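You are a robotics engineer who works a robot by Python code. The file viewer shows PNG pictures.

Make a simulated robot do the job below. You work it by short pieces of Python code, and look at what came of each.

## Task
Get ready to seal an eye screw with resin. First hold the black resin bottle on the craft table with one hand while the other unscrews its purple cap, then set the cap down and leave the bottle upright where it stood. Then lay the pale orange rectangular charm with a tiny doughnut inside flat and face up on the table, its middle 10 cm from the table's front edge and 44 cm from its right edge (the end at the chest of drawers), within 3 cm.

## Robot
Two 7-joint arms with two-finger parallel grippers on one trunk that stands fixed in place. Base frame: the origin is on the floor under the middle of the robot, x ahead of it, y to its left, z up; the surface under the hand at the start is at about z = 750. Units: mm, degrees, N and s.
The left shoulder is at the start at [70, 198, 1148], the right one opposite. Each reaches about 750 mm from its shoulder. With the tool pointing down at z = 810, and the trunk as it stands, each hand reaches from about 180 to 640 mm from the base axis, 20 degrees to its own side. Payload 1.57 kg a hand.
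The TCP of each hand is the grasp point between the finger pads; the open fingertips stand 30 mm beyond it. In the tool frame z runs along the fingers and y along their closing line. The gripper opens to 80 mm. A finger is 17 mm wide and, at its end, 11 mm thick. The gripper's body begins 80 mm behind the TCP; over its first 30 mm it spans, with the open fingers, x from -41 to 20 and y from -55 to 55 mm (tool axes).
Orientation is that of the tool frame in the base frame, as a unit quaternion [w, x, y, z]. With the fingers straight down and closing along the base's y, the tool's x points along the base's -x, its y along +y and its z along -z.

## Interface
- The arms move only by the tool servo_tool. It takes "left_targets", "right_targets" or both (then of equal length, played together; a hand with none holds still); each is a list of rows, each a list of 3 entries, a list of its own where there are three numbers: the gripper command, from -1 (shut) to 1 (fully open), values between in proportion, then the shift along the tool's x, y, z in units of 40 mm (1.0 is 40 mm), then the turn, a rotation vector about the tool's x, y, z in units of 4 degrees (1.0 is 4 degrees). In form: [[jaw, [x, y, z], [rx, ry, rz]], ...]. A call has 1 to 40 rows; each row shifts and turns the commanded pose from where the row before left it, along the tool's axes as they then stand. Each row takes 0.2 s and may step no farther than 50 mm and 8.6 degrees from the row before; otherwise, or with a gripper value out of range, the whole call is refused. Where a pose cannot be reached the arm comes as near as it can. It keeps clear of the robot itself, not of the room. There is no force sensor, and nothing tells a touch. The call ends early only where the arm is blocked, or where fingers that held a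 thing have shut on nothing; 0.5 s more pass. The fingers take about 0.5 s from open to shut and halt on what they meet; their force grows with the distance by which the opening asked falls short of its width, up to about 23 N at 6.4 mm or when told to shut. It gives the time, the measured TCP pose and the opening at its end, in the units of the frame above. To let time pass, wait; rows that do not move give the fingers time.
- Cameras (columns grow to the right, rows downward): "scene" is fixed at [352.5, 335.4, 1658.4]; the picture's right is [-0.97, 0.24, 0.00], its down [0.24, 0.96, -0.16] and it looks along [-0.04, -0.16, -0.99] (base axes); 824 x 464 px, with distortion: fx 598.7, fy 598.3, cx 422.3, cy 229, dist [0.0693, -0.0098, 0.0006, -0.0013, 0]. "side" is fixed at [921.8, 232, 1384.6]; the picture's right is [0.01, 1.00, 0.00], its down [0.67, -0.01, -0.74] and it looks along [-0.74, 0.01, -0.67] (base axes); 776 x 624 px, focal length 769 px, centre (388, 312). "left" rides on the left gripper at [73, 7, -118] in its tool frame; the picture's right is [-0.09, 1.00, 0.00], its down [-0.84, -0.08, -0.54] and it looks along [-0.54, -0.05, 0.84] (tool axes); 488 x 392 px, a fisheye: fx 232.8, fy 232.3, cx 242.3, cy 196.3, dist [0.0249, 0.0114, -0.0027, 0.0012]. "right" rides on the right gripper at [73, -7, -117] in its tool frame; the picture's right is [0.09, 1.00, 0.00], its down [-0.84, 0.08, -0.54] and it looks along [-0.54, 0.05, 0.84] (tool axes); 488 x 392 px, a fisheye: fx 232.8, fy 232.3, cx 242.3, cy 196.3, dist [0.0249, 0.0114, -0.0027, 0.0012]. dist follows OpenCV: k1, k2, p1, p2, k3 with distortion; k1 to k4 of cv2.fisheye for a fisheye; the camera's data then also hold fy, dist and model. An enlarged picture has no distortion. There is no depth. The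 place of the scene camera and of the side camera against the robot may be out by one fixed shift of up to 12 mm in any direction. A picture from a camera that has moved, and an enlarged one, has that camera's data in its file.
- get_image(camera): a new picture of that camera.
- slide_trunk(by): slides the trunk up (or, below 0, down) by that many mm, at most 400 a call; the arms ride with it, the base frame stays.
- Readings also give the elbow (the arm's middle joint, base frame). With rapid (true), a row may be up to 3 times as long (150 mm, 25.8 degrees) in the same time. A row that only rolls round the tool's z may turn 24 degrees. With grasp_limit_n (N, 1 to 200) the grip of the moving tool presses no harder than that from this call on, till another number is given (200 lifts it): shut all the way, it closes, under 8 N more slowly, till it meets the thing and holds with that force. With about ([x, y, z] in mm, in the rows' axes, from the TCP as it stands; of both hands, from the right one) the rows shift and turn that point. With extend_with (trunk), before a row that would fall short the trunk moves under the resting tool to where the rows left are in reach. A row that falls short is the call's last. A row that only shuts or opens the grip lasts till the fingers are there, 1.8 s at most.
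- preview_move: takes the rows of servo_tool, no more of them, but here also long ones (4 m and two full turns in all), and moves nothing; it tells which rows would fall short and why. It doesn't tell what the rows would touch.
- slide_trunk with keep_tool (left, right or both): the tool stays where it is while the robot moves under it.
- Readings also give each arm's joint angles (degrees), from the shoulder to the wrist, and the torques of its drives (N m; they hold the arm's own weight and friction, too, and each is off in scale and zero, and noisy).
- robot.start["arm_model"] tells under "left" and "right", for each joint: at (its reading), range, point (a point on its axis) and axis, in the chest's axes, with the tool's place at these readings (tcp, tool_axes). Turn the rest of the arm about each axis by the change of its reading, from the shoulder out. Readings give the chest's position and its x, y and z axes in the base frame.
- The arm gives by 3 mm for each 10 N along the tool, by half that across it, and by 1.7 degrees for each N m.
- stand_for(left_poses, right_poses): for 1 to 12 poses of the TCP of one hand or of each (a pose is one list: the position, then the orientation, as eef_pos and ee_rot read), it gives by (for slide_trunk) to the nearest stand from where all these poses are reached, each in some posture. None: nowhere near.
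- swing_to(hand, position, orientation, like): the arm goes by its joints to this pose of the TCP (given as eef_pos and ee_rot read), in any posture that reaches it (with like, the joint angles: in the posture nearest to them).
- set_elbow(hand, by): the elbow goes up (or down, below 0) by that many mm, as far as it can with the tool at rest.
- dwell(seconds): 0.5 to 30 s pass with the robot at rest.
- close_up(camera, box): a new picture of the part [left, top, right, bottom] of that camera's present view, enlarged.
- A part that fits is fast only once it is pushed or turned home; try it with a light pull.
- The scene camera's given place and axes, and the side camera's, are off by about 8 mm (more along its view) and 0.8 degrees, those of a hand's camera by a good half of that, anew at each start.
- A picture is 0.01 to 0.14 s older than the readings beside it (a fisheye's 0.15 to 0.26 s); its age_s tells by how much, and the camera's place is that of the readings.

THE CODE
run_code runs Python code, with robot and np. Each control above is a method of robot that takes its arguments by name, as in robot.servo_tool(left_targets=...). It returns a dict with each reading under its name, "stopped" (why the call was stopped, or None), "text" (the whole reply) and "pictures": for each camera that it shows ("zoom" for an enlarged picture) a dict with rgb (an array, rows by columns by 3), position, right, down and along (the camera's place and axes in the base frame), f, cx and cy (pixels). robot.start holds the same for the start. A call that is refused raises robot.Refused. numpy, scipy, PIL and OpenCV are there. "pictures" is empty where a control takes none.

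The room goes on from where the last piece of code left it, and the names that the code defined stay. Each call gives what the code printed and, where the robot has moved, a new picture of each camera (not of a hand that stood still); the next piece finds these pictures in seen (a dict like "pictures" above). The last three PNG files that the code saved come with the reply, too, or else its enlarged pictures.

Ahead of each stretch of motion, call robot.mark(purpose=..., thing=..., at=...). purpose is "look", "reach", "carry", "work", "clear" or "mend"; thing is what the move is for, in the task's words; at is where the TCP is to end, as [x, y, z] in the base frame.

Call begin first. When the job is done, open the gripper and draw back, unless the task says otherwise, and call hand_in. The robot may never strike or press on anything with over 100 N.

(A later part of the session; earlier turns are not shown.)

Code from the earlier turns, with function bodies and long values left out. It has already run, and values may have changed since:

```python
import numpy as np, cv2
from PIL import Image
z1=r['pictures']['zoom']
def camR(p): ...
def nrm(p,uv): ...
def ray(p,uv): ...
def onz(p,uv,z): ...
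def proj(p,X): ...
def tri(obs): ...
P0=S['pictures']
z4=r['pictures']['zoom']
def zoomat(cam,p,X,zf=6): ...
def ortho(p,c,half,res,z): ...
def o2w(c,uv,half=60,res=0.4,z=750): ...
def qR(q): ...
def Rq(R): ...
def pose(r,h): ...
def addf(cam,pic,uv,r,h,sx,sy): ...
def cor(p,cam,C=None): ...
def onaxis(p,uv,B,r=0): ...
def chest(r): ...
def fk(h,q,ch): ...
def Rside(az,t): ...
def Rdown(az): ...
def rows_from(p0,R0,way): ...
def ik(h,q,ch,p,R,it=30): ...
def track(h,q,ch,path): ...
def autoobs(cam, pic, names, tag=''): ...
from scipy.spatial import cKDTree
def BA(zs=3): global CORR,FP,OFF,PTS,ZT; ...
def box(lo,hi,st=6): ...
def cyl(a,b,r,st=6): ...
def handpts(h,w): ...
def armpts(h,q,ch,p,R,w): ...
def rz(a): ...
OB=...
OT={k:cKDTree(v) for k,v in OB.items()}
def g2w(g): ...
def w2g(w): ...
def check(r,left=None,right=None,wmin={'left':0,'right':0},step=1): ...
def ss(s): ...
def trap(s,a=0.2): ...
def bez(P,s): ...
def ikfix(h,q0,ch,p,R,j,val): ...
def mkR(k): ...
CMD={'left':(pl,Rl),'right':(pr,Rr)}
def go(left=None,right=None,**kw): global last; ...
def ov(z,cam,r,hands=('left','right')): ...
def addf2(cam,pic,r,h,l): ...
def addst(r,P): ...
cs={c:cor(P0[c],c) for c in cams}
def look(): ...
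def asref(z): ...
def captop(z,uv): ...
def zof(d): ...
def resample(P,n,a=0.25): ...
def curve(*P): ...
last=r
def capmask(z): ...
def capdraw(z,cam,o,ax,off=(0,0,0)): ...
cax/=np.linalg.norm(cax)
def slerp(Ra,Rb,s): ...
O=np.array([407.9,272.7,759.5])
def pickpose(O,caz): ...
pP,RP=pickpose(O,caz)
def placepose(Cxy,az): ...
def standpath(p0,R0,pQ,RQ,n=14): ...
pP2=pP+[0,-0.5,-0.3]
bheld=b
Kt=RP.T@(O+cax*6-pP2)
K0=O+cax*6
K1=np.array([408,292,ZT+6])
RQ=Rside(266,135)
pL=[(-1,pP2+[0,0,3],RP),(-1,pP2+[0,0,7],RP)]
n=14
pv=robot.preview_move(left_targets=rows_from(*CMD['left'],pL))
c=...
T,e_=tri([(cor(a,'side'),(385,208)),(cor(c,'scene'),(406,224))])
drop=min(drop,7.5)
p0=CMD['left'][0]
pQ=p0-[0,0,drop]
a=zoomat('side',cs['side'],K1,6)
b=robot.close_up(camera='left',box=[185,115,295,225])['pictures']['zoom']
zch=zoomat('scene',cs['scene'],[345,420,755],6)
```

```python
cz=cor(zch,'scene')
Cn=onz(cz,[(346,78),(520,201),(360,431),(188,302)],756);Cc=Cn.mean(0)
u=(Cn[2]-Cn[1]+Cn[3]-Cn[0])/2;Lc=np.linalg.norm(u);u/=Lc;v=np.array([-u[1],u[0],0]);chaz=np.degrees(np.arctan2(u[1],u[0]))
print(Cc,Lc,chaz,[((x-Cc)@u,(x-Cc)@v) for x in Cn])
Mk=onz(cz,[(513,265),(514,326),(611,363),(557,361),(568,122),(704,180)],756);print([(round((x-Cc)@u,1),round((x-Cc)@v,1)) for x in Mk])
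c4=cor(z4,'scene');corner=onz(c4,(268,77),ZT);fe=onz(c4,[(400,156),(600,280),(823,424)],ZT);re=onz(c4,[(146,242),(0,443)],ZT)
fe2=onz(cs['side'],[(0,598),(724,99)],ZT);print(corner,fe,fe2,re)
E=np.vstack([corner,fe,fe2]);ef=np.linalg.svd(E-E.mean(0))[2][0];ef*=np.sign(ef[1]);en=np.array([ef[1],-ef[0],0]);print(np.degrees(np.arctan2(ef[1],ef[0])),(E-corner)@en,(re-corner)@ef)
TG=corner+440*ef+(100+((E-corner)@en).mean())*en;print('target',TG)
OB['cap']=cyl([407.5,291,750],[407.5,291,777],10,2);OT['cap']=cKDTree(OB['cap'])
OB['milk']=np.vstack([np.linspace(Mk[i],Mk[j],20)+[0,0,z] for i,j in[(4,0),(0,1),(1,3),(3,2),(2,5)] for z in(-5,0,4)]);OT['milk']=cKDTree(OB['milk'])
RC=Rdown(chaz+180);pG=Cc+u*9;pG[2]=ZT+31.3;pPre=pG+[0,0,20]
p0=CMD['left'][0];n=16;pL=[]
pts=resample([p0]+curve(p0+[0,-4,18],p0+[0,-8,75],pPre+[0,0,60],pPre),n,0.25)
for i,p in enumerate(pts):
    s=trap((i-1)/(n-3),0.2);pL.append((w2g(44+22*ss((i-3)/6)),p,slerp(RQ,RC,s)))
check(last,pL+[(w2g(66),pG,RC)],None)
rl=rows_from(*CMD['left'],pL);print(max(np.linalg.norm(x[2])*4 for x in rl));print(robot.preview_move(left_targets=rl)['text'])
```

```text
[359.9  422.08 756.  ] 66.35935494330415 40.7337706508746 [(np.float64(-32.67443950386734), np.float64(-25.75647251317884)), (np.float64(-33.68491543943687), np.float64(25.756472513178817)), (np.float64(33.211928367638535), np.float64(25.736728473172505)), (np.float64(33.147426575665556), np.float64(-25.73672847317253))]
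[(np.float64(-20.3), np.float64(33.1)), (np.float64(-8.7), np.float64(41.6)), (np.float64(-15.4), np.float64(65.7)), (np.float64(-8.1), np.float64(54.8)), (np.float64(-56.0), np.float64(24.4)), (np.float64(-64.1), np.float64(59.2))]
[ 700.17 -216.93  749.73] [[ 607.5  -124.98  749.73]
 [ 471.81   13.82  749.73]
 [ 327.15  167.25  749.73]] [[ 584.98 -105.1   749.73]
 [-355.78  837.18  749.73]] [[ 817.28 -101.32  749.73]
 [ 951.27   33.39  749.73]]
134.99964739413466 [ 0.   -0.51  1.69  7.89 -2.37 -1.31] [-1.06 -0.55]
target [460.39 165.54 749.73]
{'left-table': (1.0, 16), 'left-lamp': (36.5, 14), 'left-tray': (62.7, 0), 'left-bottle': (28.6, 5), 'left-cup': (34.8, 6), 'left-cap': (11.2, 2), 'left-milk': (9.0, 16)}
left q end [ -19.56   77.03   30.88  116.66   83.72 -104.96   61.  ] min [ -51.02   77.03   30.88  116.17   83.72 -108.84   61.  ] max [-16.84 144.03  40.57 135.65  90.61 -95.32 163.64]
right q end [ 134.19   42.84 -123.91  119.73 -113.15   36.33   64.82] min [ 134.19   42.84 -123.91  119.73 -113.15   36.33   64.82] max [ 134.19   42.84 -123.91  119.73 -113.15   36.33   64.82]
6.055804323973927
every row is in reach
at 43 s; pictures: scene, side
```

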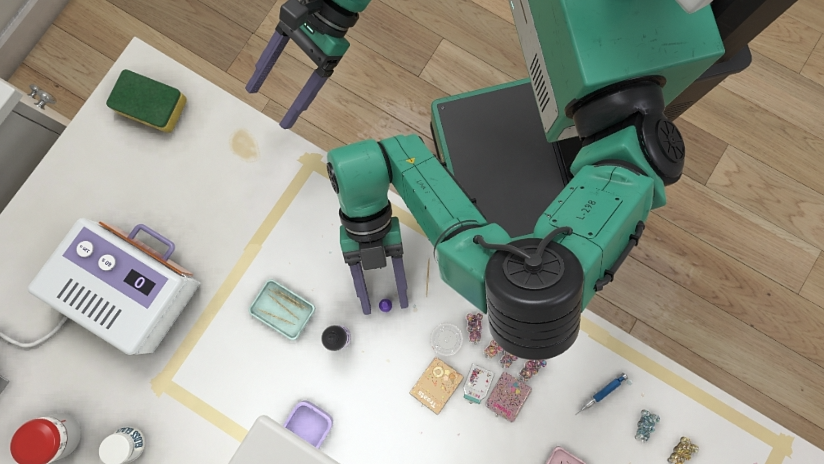

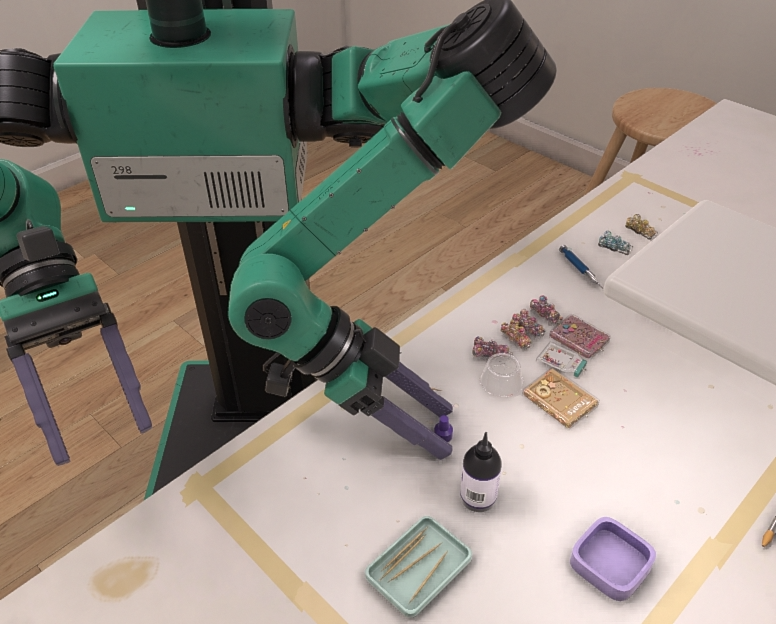

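```python
pG=Cc+u*6.5;pG[2]=ZT+31.3;pPre=pG+[0,0,16];pL=[]
pts=resample([p0]+curve(p0+[0,-4,18],p0+[0,-8,70],pPre+[0,0,60],pPre),n,0.25)
for i,p in enumerate(pts):
    s=trap((i-1)/(n-3),0.2);pL.append((w2g(44+22*ss((i-3)/6)),p,slerp(RQ,RC,s)))
robot.mark(purpose='reach',thing='pale orange rectangular charm',at=[float(v) for v in pG])
r=go(pL)
a=zoomat('side',cs['side'],Cc,6);b=robot.close_up(camera='left',box=[160,80,320,240])['pictures']['zoom']
im=ov(b,'left',last,['left']);cv2.polylines(im,[np.round(proj(cor(b,'left'),Cn)).astype(np.int32)],True,(0,255,0),1)
Image.fromarray(im).save('b.png');Image.fromarray(ov(a,'side',last,['left'])).save('a.png')
```

```text
clock: 47.5
left_eef_pos: [364.5, 427.7, 796.9]
left_ee_rot: [-0.002, -0.348, 0.937, 0.001]
left_grip_width: 64.1
left_joint angles: [-18.1, 77.0, 33.0, 117.8, 85.4, -108.5, 62.1]
left_joint torques: [6.25, 9.39, 7.4, 0.97, -0.58, -0.07, -0.06]
left_elbow: [80.4, 443.0, 921.8]
right_eef_pos: [479.7, -20.4, 870.7]
right_ee_rot: [-0.117, 0.857, 0.23, 0.447]
right_grip_width: 59.7
right_joint angles: [134.5, 43.3, -123.8, 120.5, -113.5, 36.7, 65.4]
right_joint torques: [9.33, -1.64, 6.05, -2.48, 0.03, -0.27, -0.03]
right_elbow: [223.7, -351.5, 1094.9]
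left joints allow a turn about the tool's z of: [230.0, -110.0]
trunk travel left (down, up): [-542.0, 398.0]
chest position: [1.4, 1.4, 967.0]
chest axes: [[1.0, 0.0, -0.002], [0.0, 1.0, -0.0009], [0.002, 0.0009, 1.0]]
left meas-cmd [-0.32  1.38 -0.13] [0.03 0.25 0.02]
left left sx -1 sy -1 [120. 321.]
left left sx 1 sy -1 [106. 266.]
left left sx -1 sy 1 [366. 299.]
left left sx 1 sy 1 [367. 241.]
left cap [-642.67  685.3 ]
side left sx -1 sy -1 [348. 407.]
side left sx 1 sy -1 [277. 354.]
side left sx -1 sy 1 [585. 223.]
side left sx 1 sy 1 [513. 174.]
side cap [-58.22 511.51]
at 47 s; pictures: scene, left, side, b.png, a.png
```

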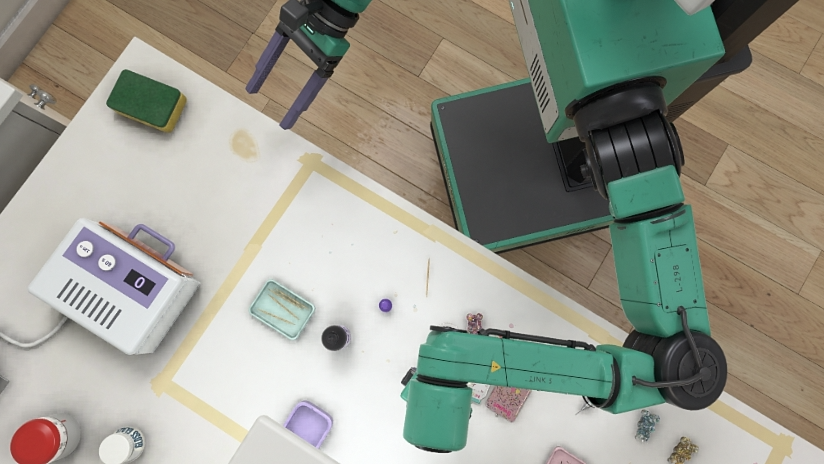

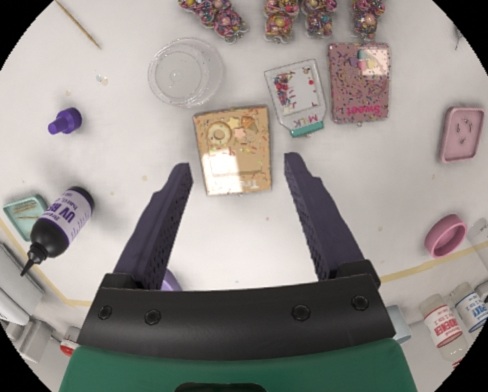

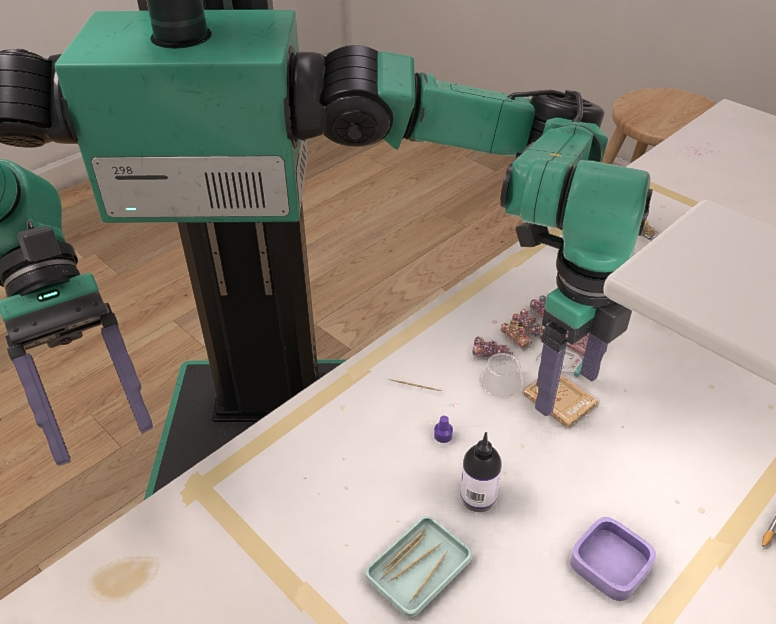

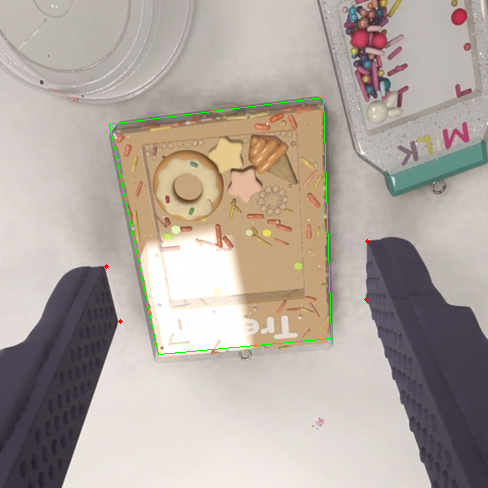

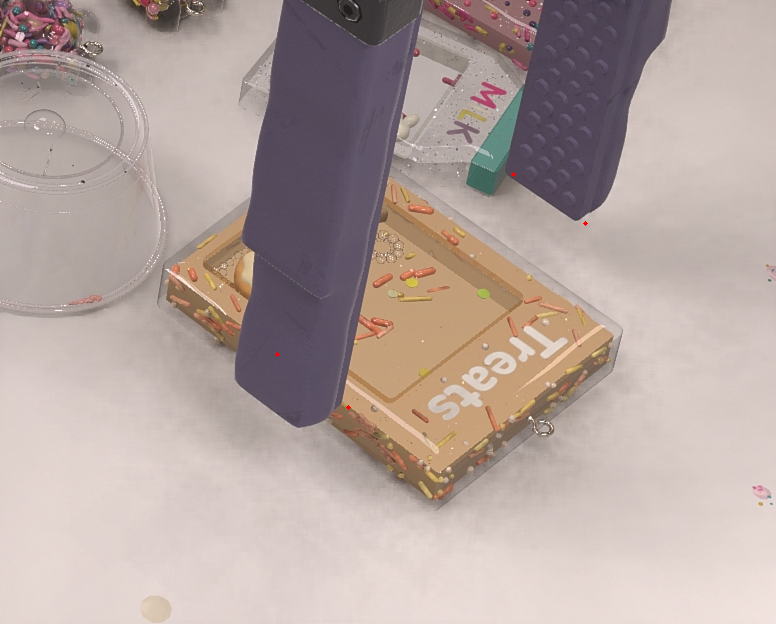

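```python
pG=pG+u*0.5+[0,0,-0.2]
robot.mark(purpose='reach',thing='pale orange rectangular charm',at=[float(v) for v in pG])
r=go([(w2g(66),pG+[0,0,9],RC),(w2g(66),pG+[0,0,3],RC),(w2g(66),pG,RC),(-1,pG,RC)],grasp_limit_n=10)
a=zoomat('side',cs['side'],Cc,6);bheld=robot.close_up(camera='left',box=[160,80,320,240])['pictures']['zoom']
Image.fromarray(bheld['rgb']).save('b.png');Image.fromarray(ov(a,'side',last,['left'])).save('a.png')
RT=Rdown(225);pT=TG+RT@(RC.T@(pG-np.r_[Cc[:2],ZT]));print(pT)
pts=[pG+[0,0,4],pG+[0,0,12]]+resample([pG+[0,0,12]]+curve(pG+[0,0,25],pG+[0,0,46],pG+[10,-28,46])+curve(pT+[-18,50,46],pT+[0,0,46],pT+[0,0,15])+[pT+[0,0,4]],16,0.25)
pL=[(-1,p,slerp(RC,RT,ss((i-4)/10))) for i,p in enumerate(pts)]
check(last,pL,None,wmin={'left':51,'right':0})
CHP=(box([-35,-26,0],[39,26,11],3)@np.array([u,v,[0,0,1]])+np.r_[Cc[:2],ZT]-pG)@RC
print({k:[round(OT[k].query(CHP@R.T+p)[0].min()) for g,p,R in pL] for k in('cup','cap','bottle')})
print(robot.preview_move(left_targets=rows_from(*CMD['left'],pL))['text'])
```

```text
clock: 49.5
left_eef_pos: [363.1, 426.8, 781.9]
left_ee_rot: [0.001, -0.349, 0.937, -0.001]
left_grip_width: 51.0
left_joint angles: [-19.4, 74.8, 32.1, 118.4, 82.6, -107.0, 61.4]
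left_joint torques: [6.08, 10.26, 6.79, 0.8, -0.66, 0.06, -0.1]
left_elbow: [74.1, 445.1, 912.2]
right_eef_pos: [479.6, -20.4, 870.8]
right_ee_rot: [-0.117, 0.857, 0.23, 0.447]
right_grip_width: 59.7
right_joint angles: [134.5, 43.3, -123.8, 120.5, -113.5, 36.7, 65.4]
right_joint torques: [8.68, -1.58, 5.92, -2.43, 0.03, -0.29, -0.08]
right_elbow: [223.7, -351.5, 1094.9]
left joints allow a turn about the tool's z of: [230.0, -110.0]
trunk travel left (down, up): [-542.0, 398.0]
chest position: [1.3, 1.3, 967.1]
chest axes: [[1.0, 0.0, -0.0019], [0.0, 1.0, -0.0008], [0.0019, 0.0008, 1.0]]
left meas-cmd [-2.1   0.15  1.07] [-0.07 -0.15  0.12]
side left sx -1 sy -1 [355. 438.]
side left sx 1 sy -1 [284. 386.]
side left sx -1 sy 1 [542. 293.]
side left sx 1 sy 1 [471. 244.]
side cap [-58.22 511.51]
[465.34 170.49 780.83]
{'left-table': (4.8, 0), 'left-lamp': (37.7, 3), 'left-tray': (62.2, 10), 'left-bottle': (33.7, 8), 'left-cup': (22.9, 7), 'left-cap': (19.8, 10), 'left-milk': (8.3, 0)}
left q end [-47.16 143.25  44.58 108.96 118.61 -66.33  97.42] min [ -47.16   76.82   27.37  108.47   83.97 -108.77   61.49] max [-14.64 143.25  45.89 119.48 121.06 -66.33  97.42]
right q end [ 134.2    42.61 -123.7   119.69 -113.23   36.6    65.19] min [ 134.2    42.61 -123.7   119.69 -113.23   36.6    65.19] max [ 134.2    42.61 -123.7   119.69 -113.23   36.6    65.19]
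{'cup': [3, 3, 3, 3, 13, 19, 19, 19, 35, 59, 84, 108, 133, 157, 175, 181, 181, 181], 'cap': [95, 95, 95, 95, 90, 69, 45, 24, 19, 19, 19, 24, 45, 67, 85, 91, 91, 91], 'bottle': [114, 114, 114, 114, 107, 86, 61, 38, 20, 17, 26, 36, 50, 70, 87, 93, 93, 93]}
every row is in reach
at 50 s; pictures: scene, left, side, b.png, a.png
```

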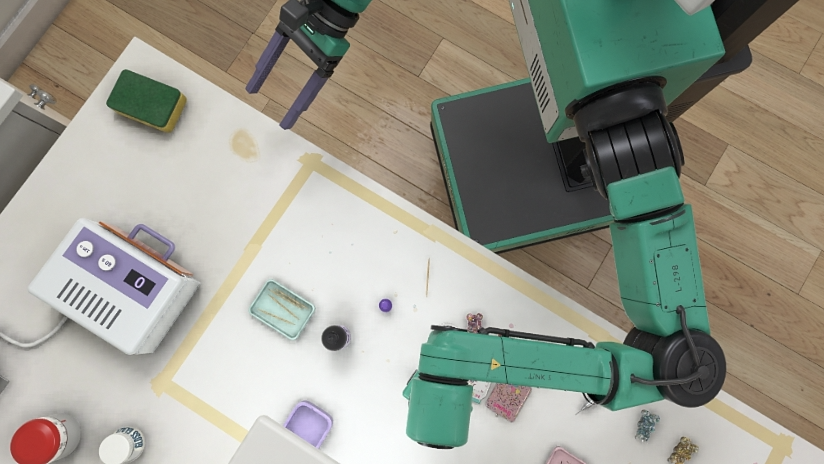

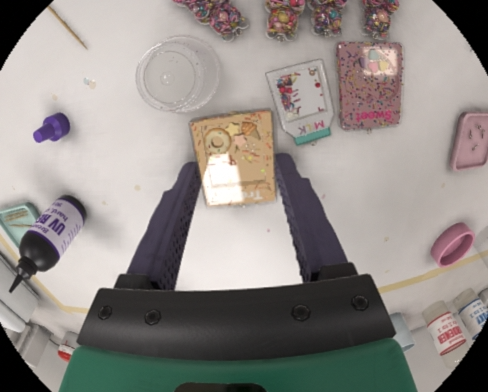

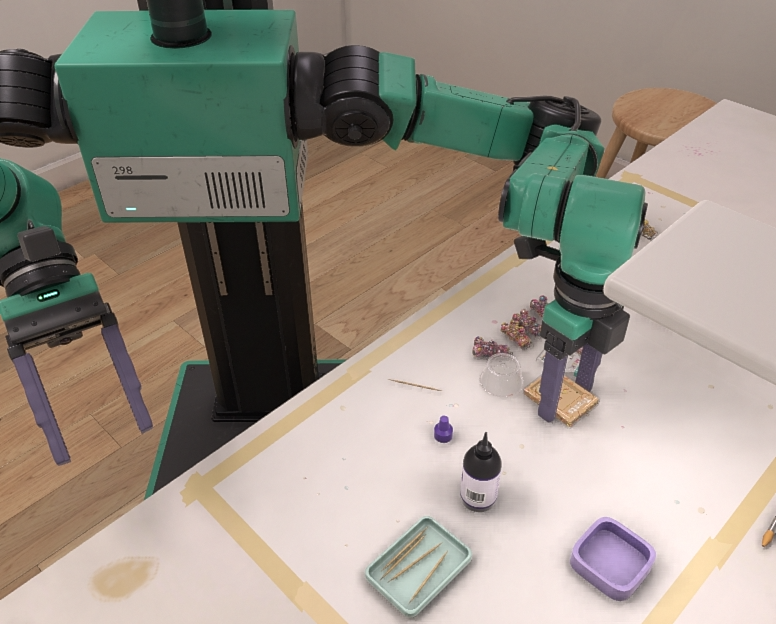

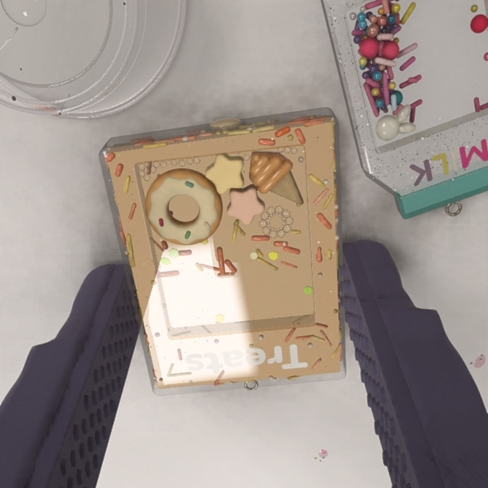

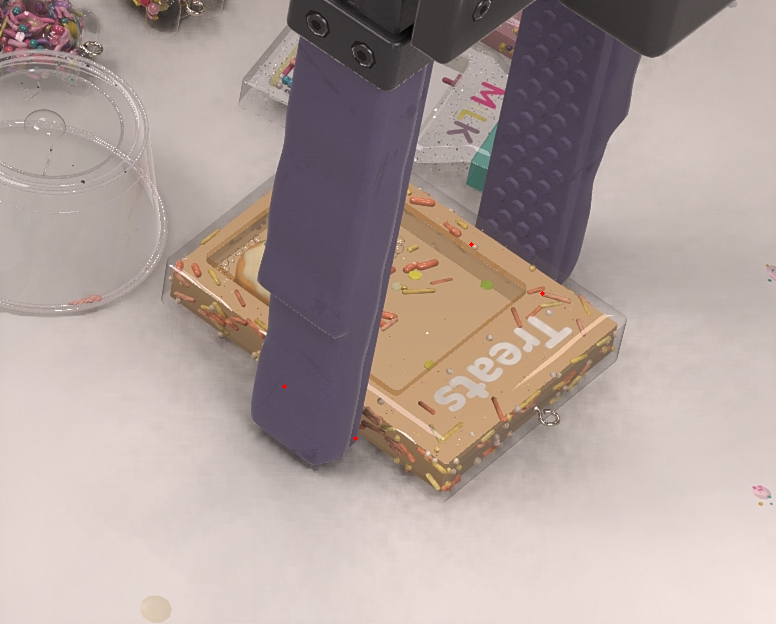

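```python
pts=[pG+[0,0,4]+u*1,pG+[0,0,12]+u*3]+resample([pG+[0,0,12]+u*3]+curve(pG+[0,0,25]+u*4,pG+[0,0,46]+u*4,pG+[8,-28,46])+curve(pT+[-30,45,46],pT+[0,0,46],pT+[0,0,15])+[pT+[0,0,4]],16,0.25)+[pT+[0,0,1],pT+[0,0,-0.3]]
pL=[(-1,p,slerp(RC,RT,ss((i-4)/10))) for i,p in enumerate(pts)]
robot.mark(purpose='carry',thing='pale orange rectangular charm',at=[float(x) for x in pT])
r=go(pL)
a=zoomat('side',cs['side'],TG+[0,0,8],6);b=robot.close_up(camera='left',box=[160,80,320,240])['pictures']['zoom']
Image.fromarray(np.hstack([bheld['rgb'],b['rgb']])).save('b.png');Image.fromarray(ov(a,'side',last,['left'])).save('a.png')
pr_=robot.get_image(camera='right')['pictures']['right'];Image.fromarray(zoomat('right',cor(pr_,'right'),TG,4)['rgb']).save('c.png')
```

```text
clock: 54.3
left_eef_pos: [464.4, 169.8, 782.4]
left_ee_rot: [0.0, -0.381, 0.925, 0.0]
left_grip_width: 51.0
left_joint angles: [-50.1, 140.1, 48.4, 110.6, 114.6, -68.7, 99.8]
left_joint torques: [11.2, 1.64, 6.12, -2.29, -0.71, -0.03, -0.13]
left_elbow: [239.0, 341.4, 1086.3]
right_eef_pos: [479.2, -21.8, 869.6]
right_ee_rot: [-0.118, 0.857, 0.231, 0.446]
right_grip_width: 59.7
right_joint angles: [134.5, 43.3, -123.8, 120.6, -113.7, 36.8, 65.6]
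right_joint torques: [9.22, -1.81, 6.04, -2.55, 0.03, -0.24, -0.04]
right_elbow: [221.2, -351.3, 1095.6]
left joints allow a turn about the tool's z of: [270.0, -70.0]
trunk travel left (down, up): [-542.0, 398.0]
chest position: [3.0, 0.1, 969.3]
chest axes: [[1.0, 0.0, -0.0026], [0.0, 1.0, -0.0001], [0.0026, 0.0001, 1.0]]
left meas-cmd [-0.94 -0.69  1.87] [ 0.   -0.   -0.23]
side left sx -1 sy -1 [323. 479.]
side left sx 1 sy -1 [258. 419.]
side left sx -1 sy 1 [564. 289.]
side left sx 1 sy 1 [498. 233.]
side cap [1393.78   55.51]
at 54 s; pictures: scene, left, side, b.png, a.png, c.png
```

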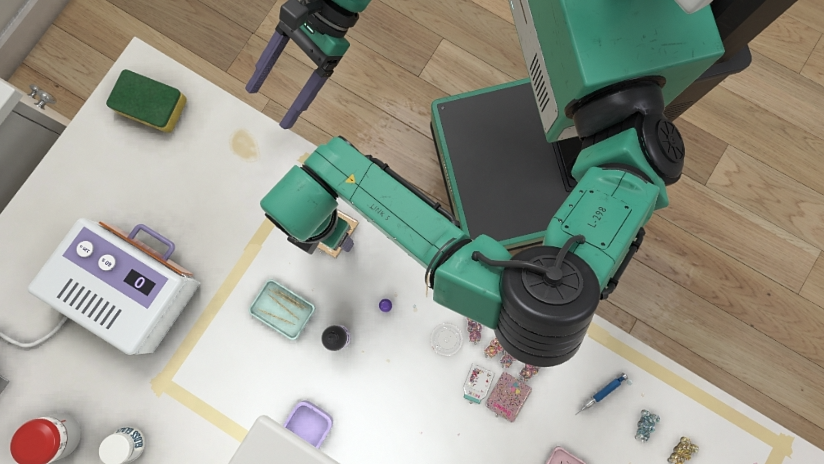

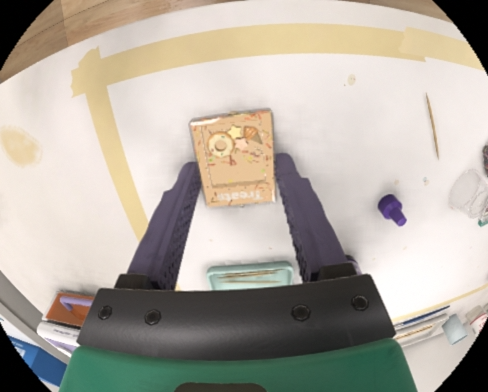

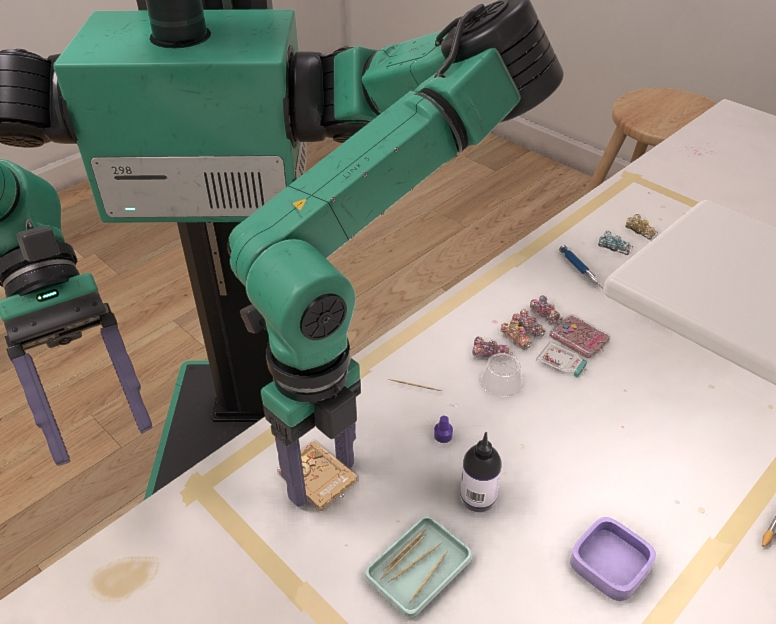

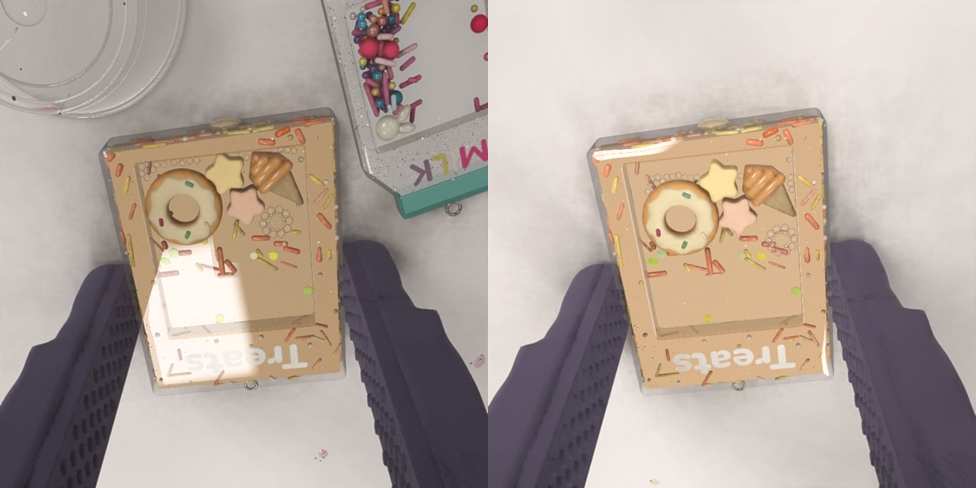

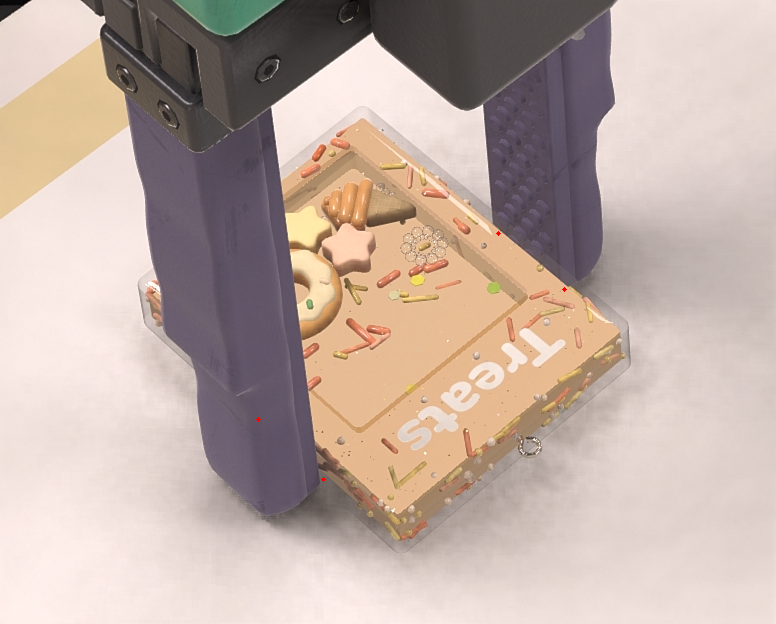

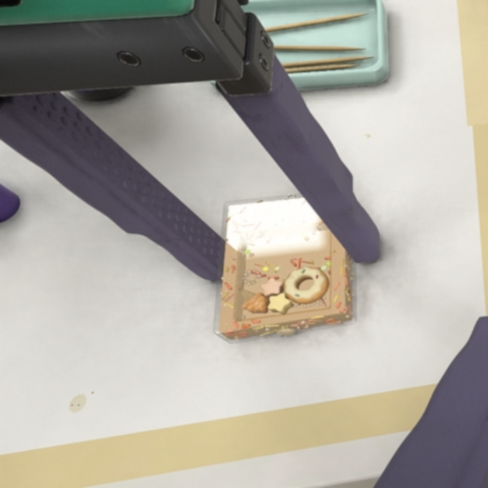

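```python
p0=CMD['left'][0];pE=np.array([400,215,900.])
pts=resample([p0]+curve(p0+[0,0,25],p0+[0,0,85],pE),9,0.3)
pL=[(1,p0,RT)]+[(1,p,RT) for p in pts]
check(last,pL,None)
pv=robot.preview_move(left_targets=rows_from(*CMD['left'],pL));print(pv['text'])
if 'every row' in pv['text']:
    robot.mark(purpose='clear',thing='pale orange rectangular charm',at=[float(x) for x in pE])
    r=go(pL)
a=zoomat('side',cs['side'],TG+[0,0,5],6);Image.fromarray(a['rgb']).save('a.png')
s1=robot.get_image(camera='side')['pictures']['side']
Image.fromarray(np.hstack([P0['side']['rgb'][150:,200:],s1['rgb'][150:,200:]])).save('b.png')
c=zoomat('side',cs['side'],[460,310,790],4);Image.fromarray(c['rgb']).save('c.png')
```

```text
{'left-table': (0.5, 0), 'left-cap': (66.8, 0)}
left q end [-28.73 123.97  51.1  120.07 123.82 -88.95  97.36] min [-50.72 123.97  48.09 108.73 114.3  -88.95  97.02] max [-28.73 140.07  52.14 120.07 123.82 -68.33  99.39]
right q end [ 133.99   42.79 -123.81  120.26 -114.02   36.61   65.78] min [ 133.99   42.79 -123.81  120.26 -114.02   36.61   65.78] max [ 133.99   42.79 -123.81  120.26 -114.02   36.61   65.78]
every row is in reach
clock: 57.1
left_eef_pos: [398.4, 215.5, 901.1]
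left_ee_rot: [0.0, -0.381, 0.925, -0.001]
left_grip_width: 79.7
left_joint angles: [-27.1, 124.2, 50.2, 120.7, 124.7, -88.7, 97.4]
left_joint torques: [7.11, 4.96, 6.03, -3.13, -0.59, -0.07, -0.11]
left_elbow: [160.8, 392.9, 1100.2]
right_eef_pos: [479.1, -21.6, 869.6]
right_ee_rot: [-0.118, 0.857, 0.231, 0.446]
right_grip_width: 59.7
right_joint angles: [134.5, 43.3, -123.8, 120.5, -113.7, 36.7, 65.5]
right_joint torques: [8.96, -2.18, 6.0, -2.34, -0.03, -0.27, 0.02]
right_elbow: [221.2, -351.3, 1095.6]
left joints allow a turn about the tool's z of: [270.0, -90.0]
trunk travel left (down, up): [-542.0, 398.0]
chest position: [2.6, 0.3, 969.3]
chest axes: [[1.0, 0.0, -0.0021], [0.0, 1.0, -0.0004], [0.0021, 0.0004, 1.0]]
left meas-cmd [-1.6  0.5  1.1] [-0.11 -0.04 -0.23]
at 57 s; pictures: scene, left, side, a.png, b.png, c.png
```

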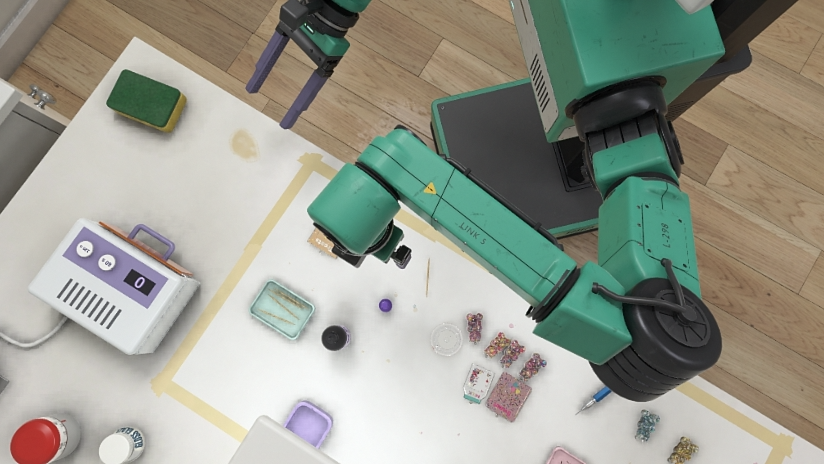

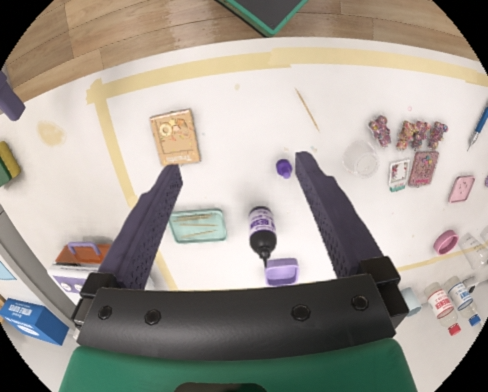

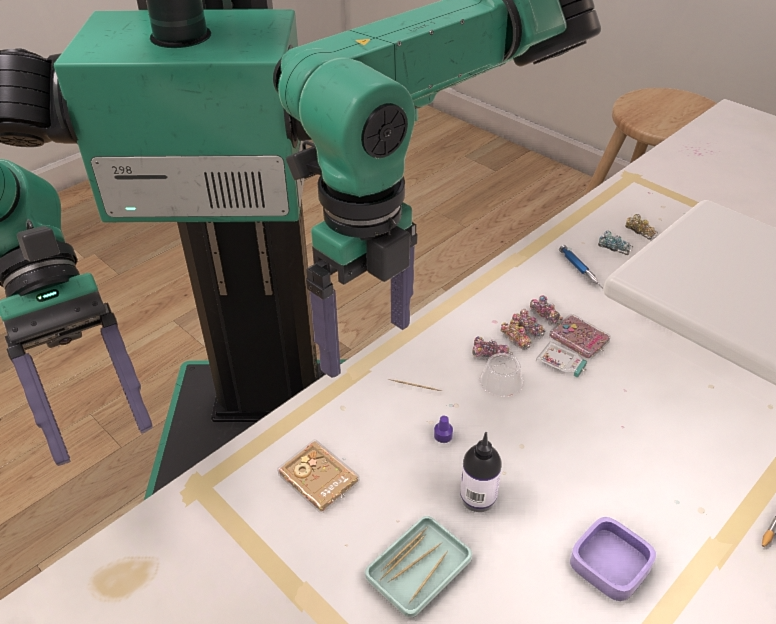

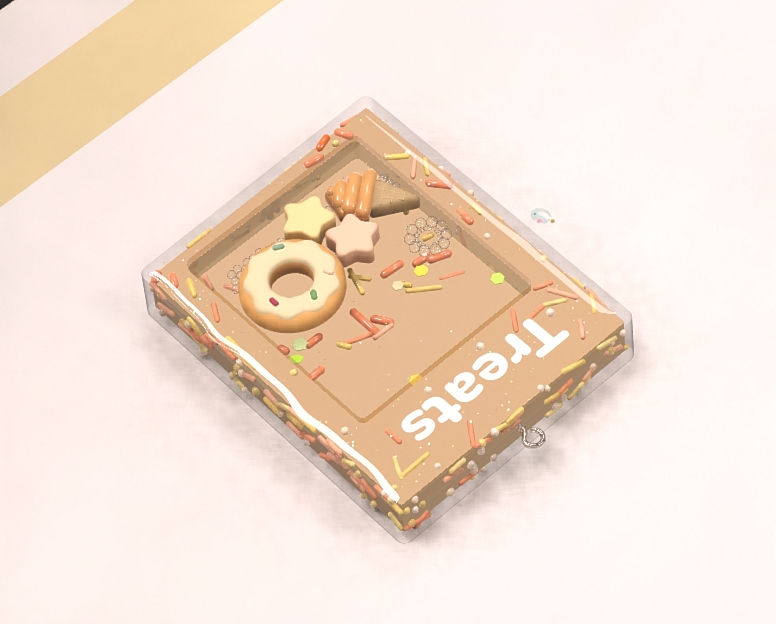

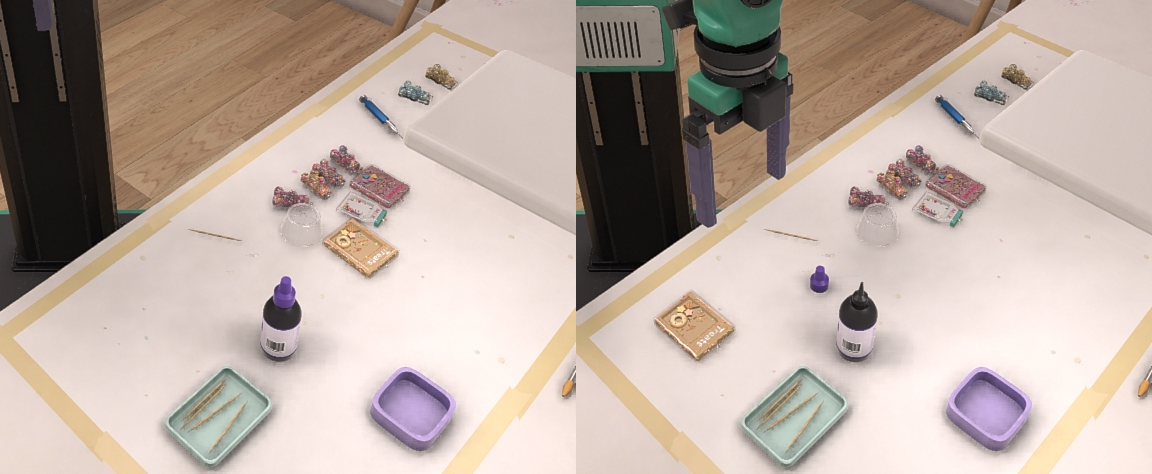

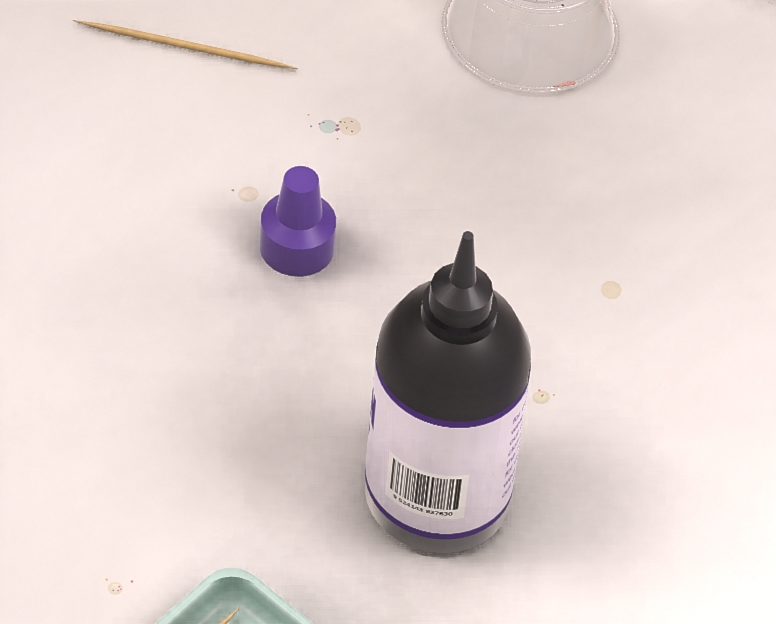

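```python
Cf=onz(cor(a,'side'),[(142,272),(367,95),(633,314),(403,507)],759).mean(0)
print('from front',(Cf-corner)@en,'from right',(Cf-corner)@ef)
print('bottle foot shift',onz(cor(c,'side'),(436,555),ZT)-onz(cor(z1,'side'),(358,540),ZT))
```

```text
from front 100.12488496404632 from right 440.63522498059217
bottle foot shift [ 0.28 -0.74  0.  ]
at 57 s; pictures: none, as the robot has not moved
```

Request:
hand_in()

```text
Handed in.
```

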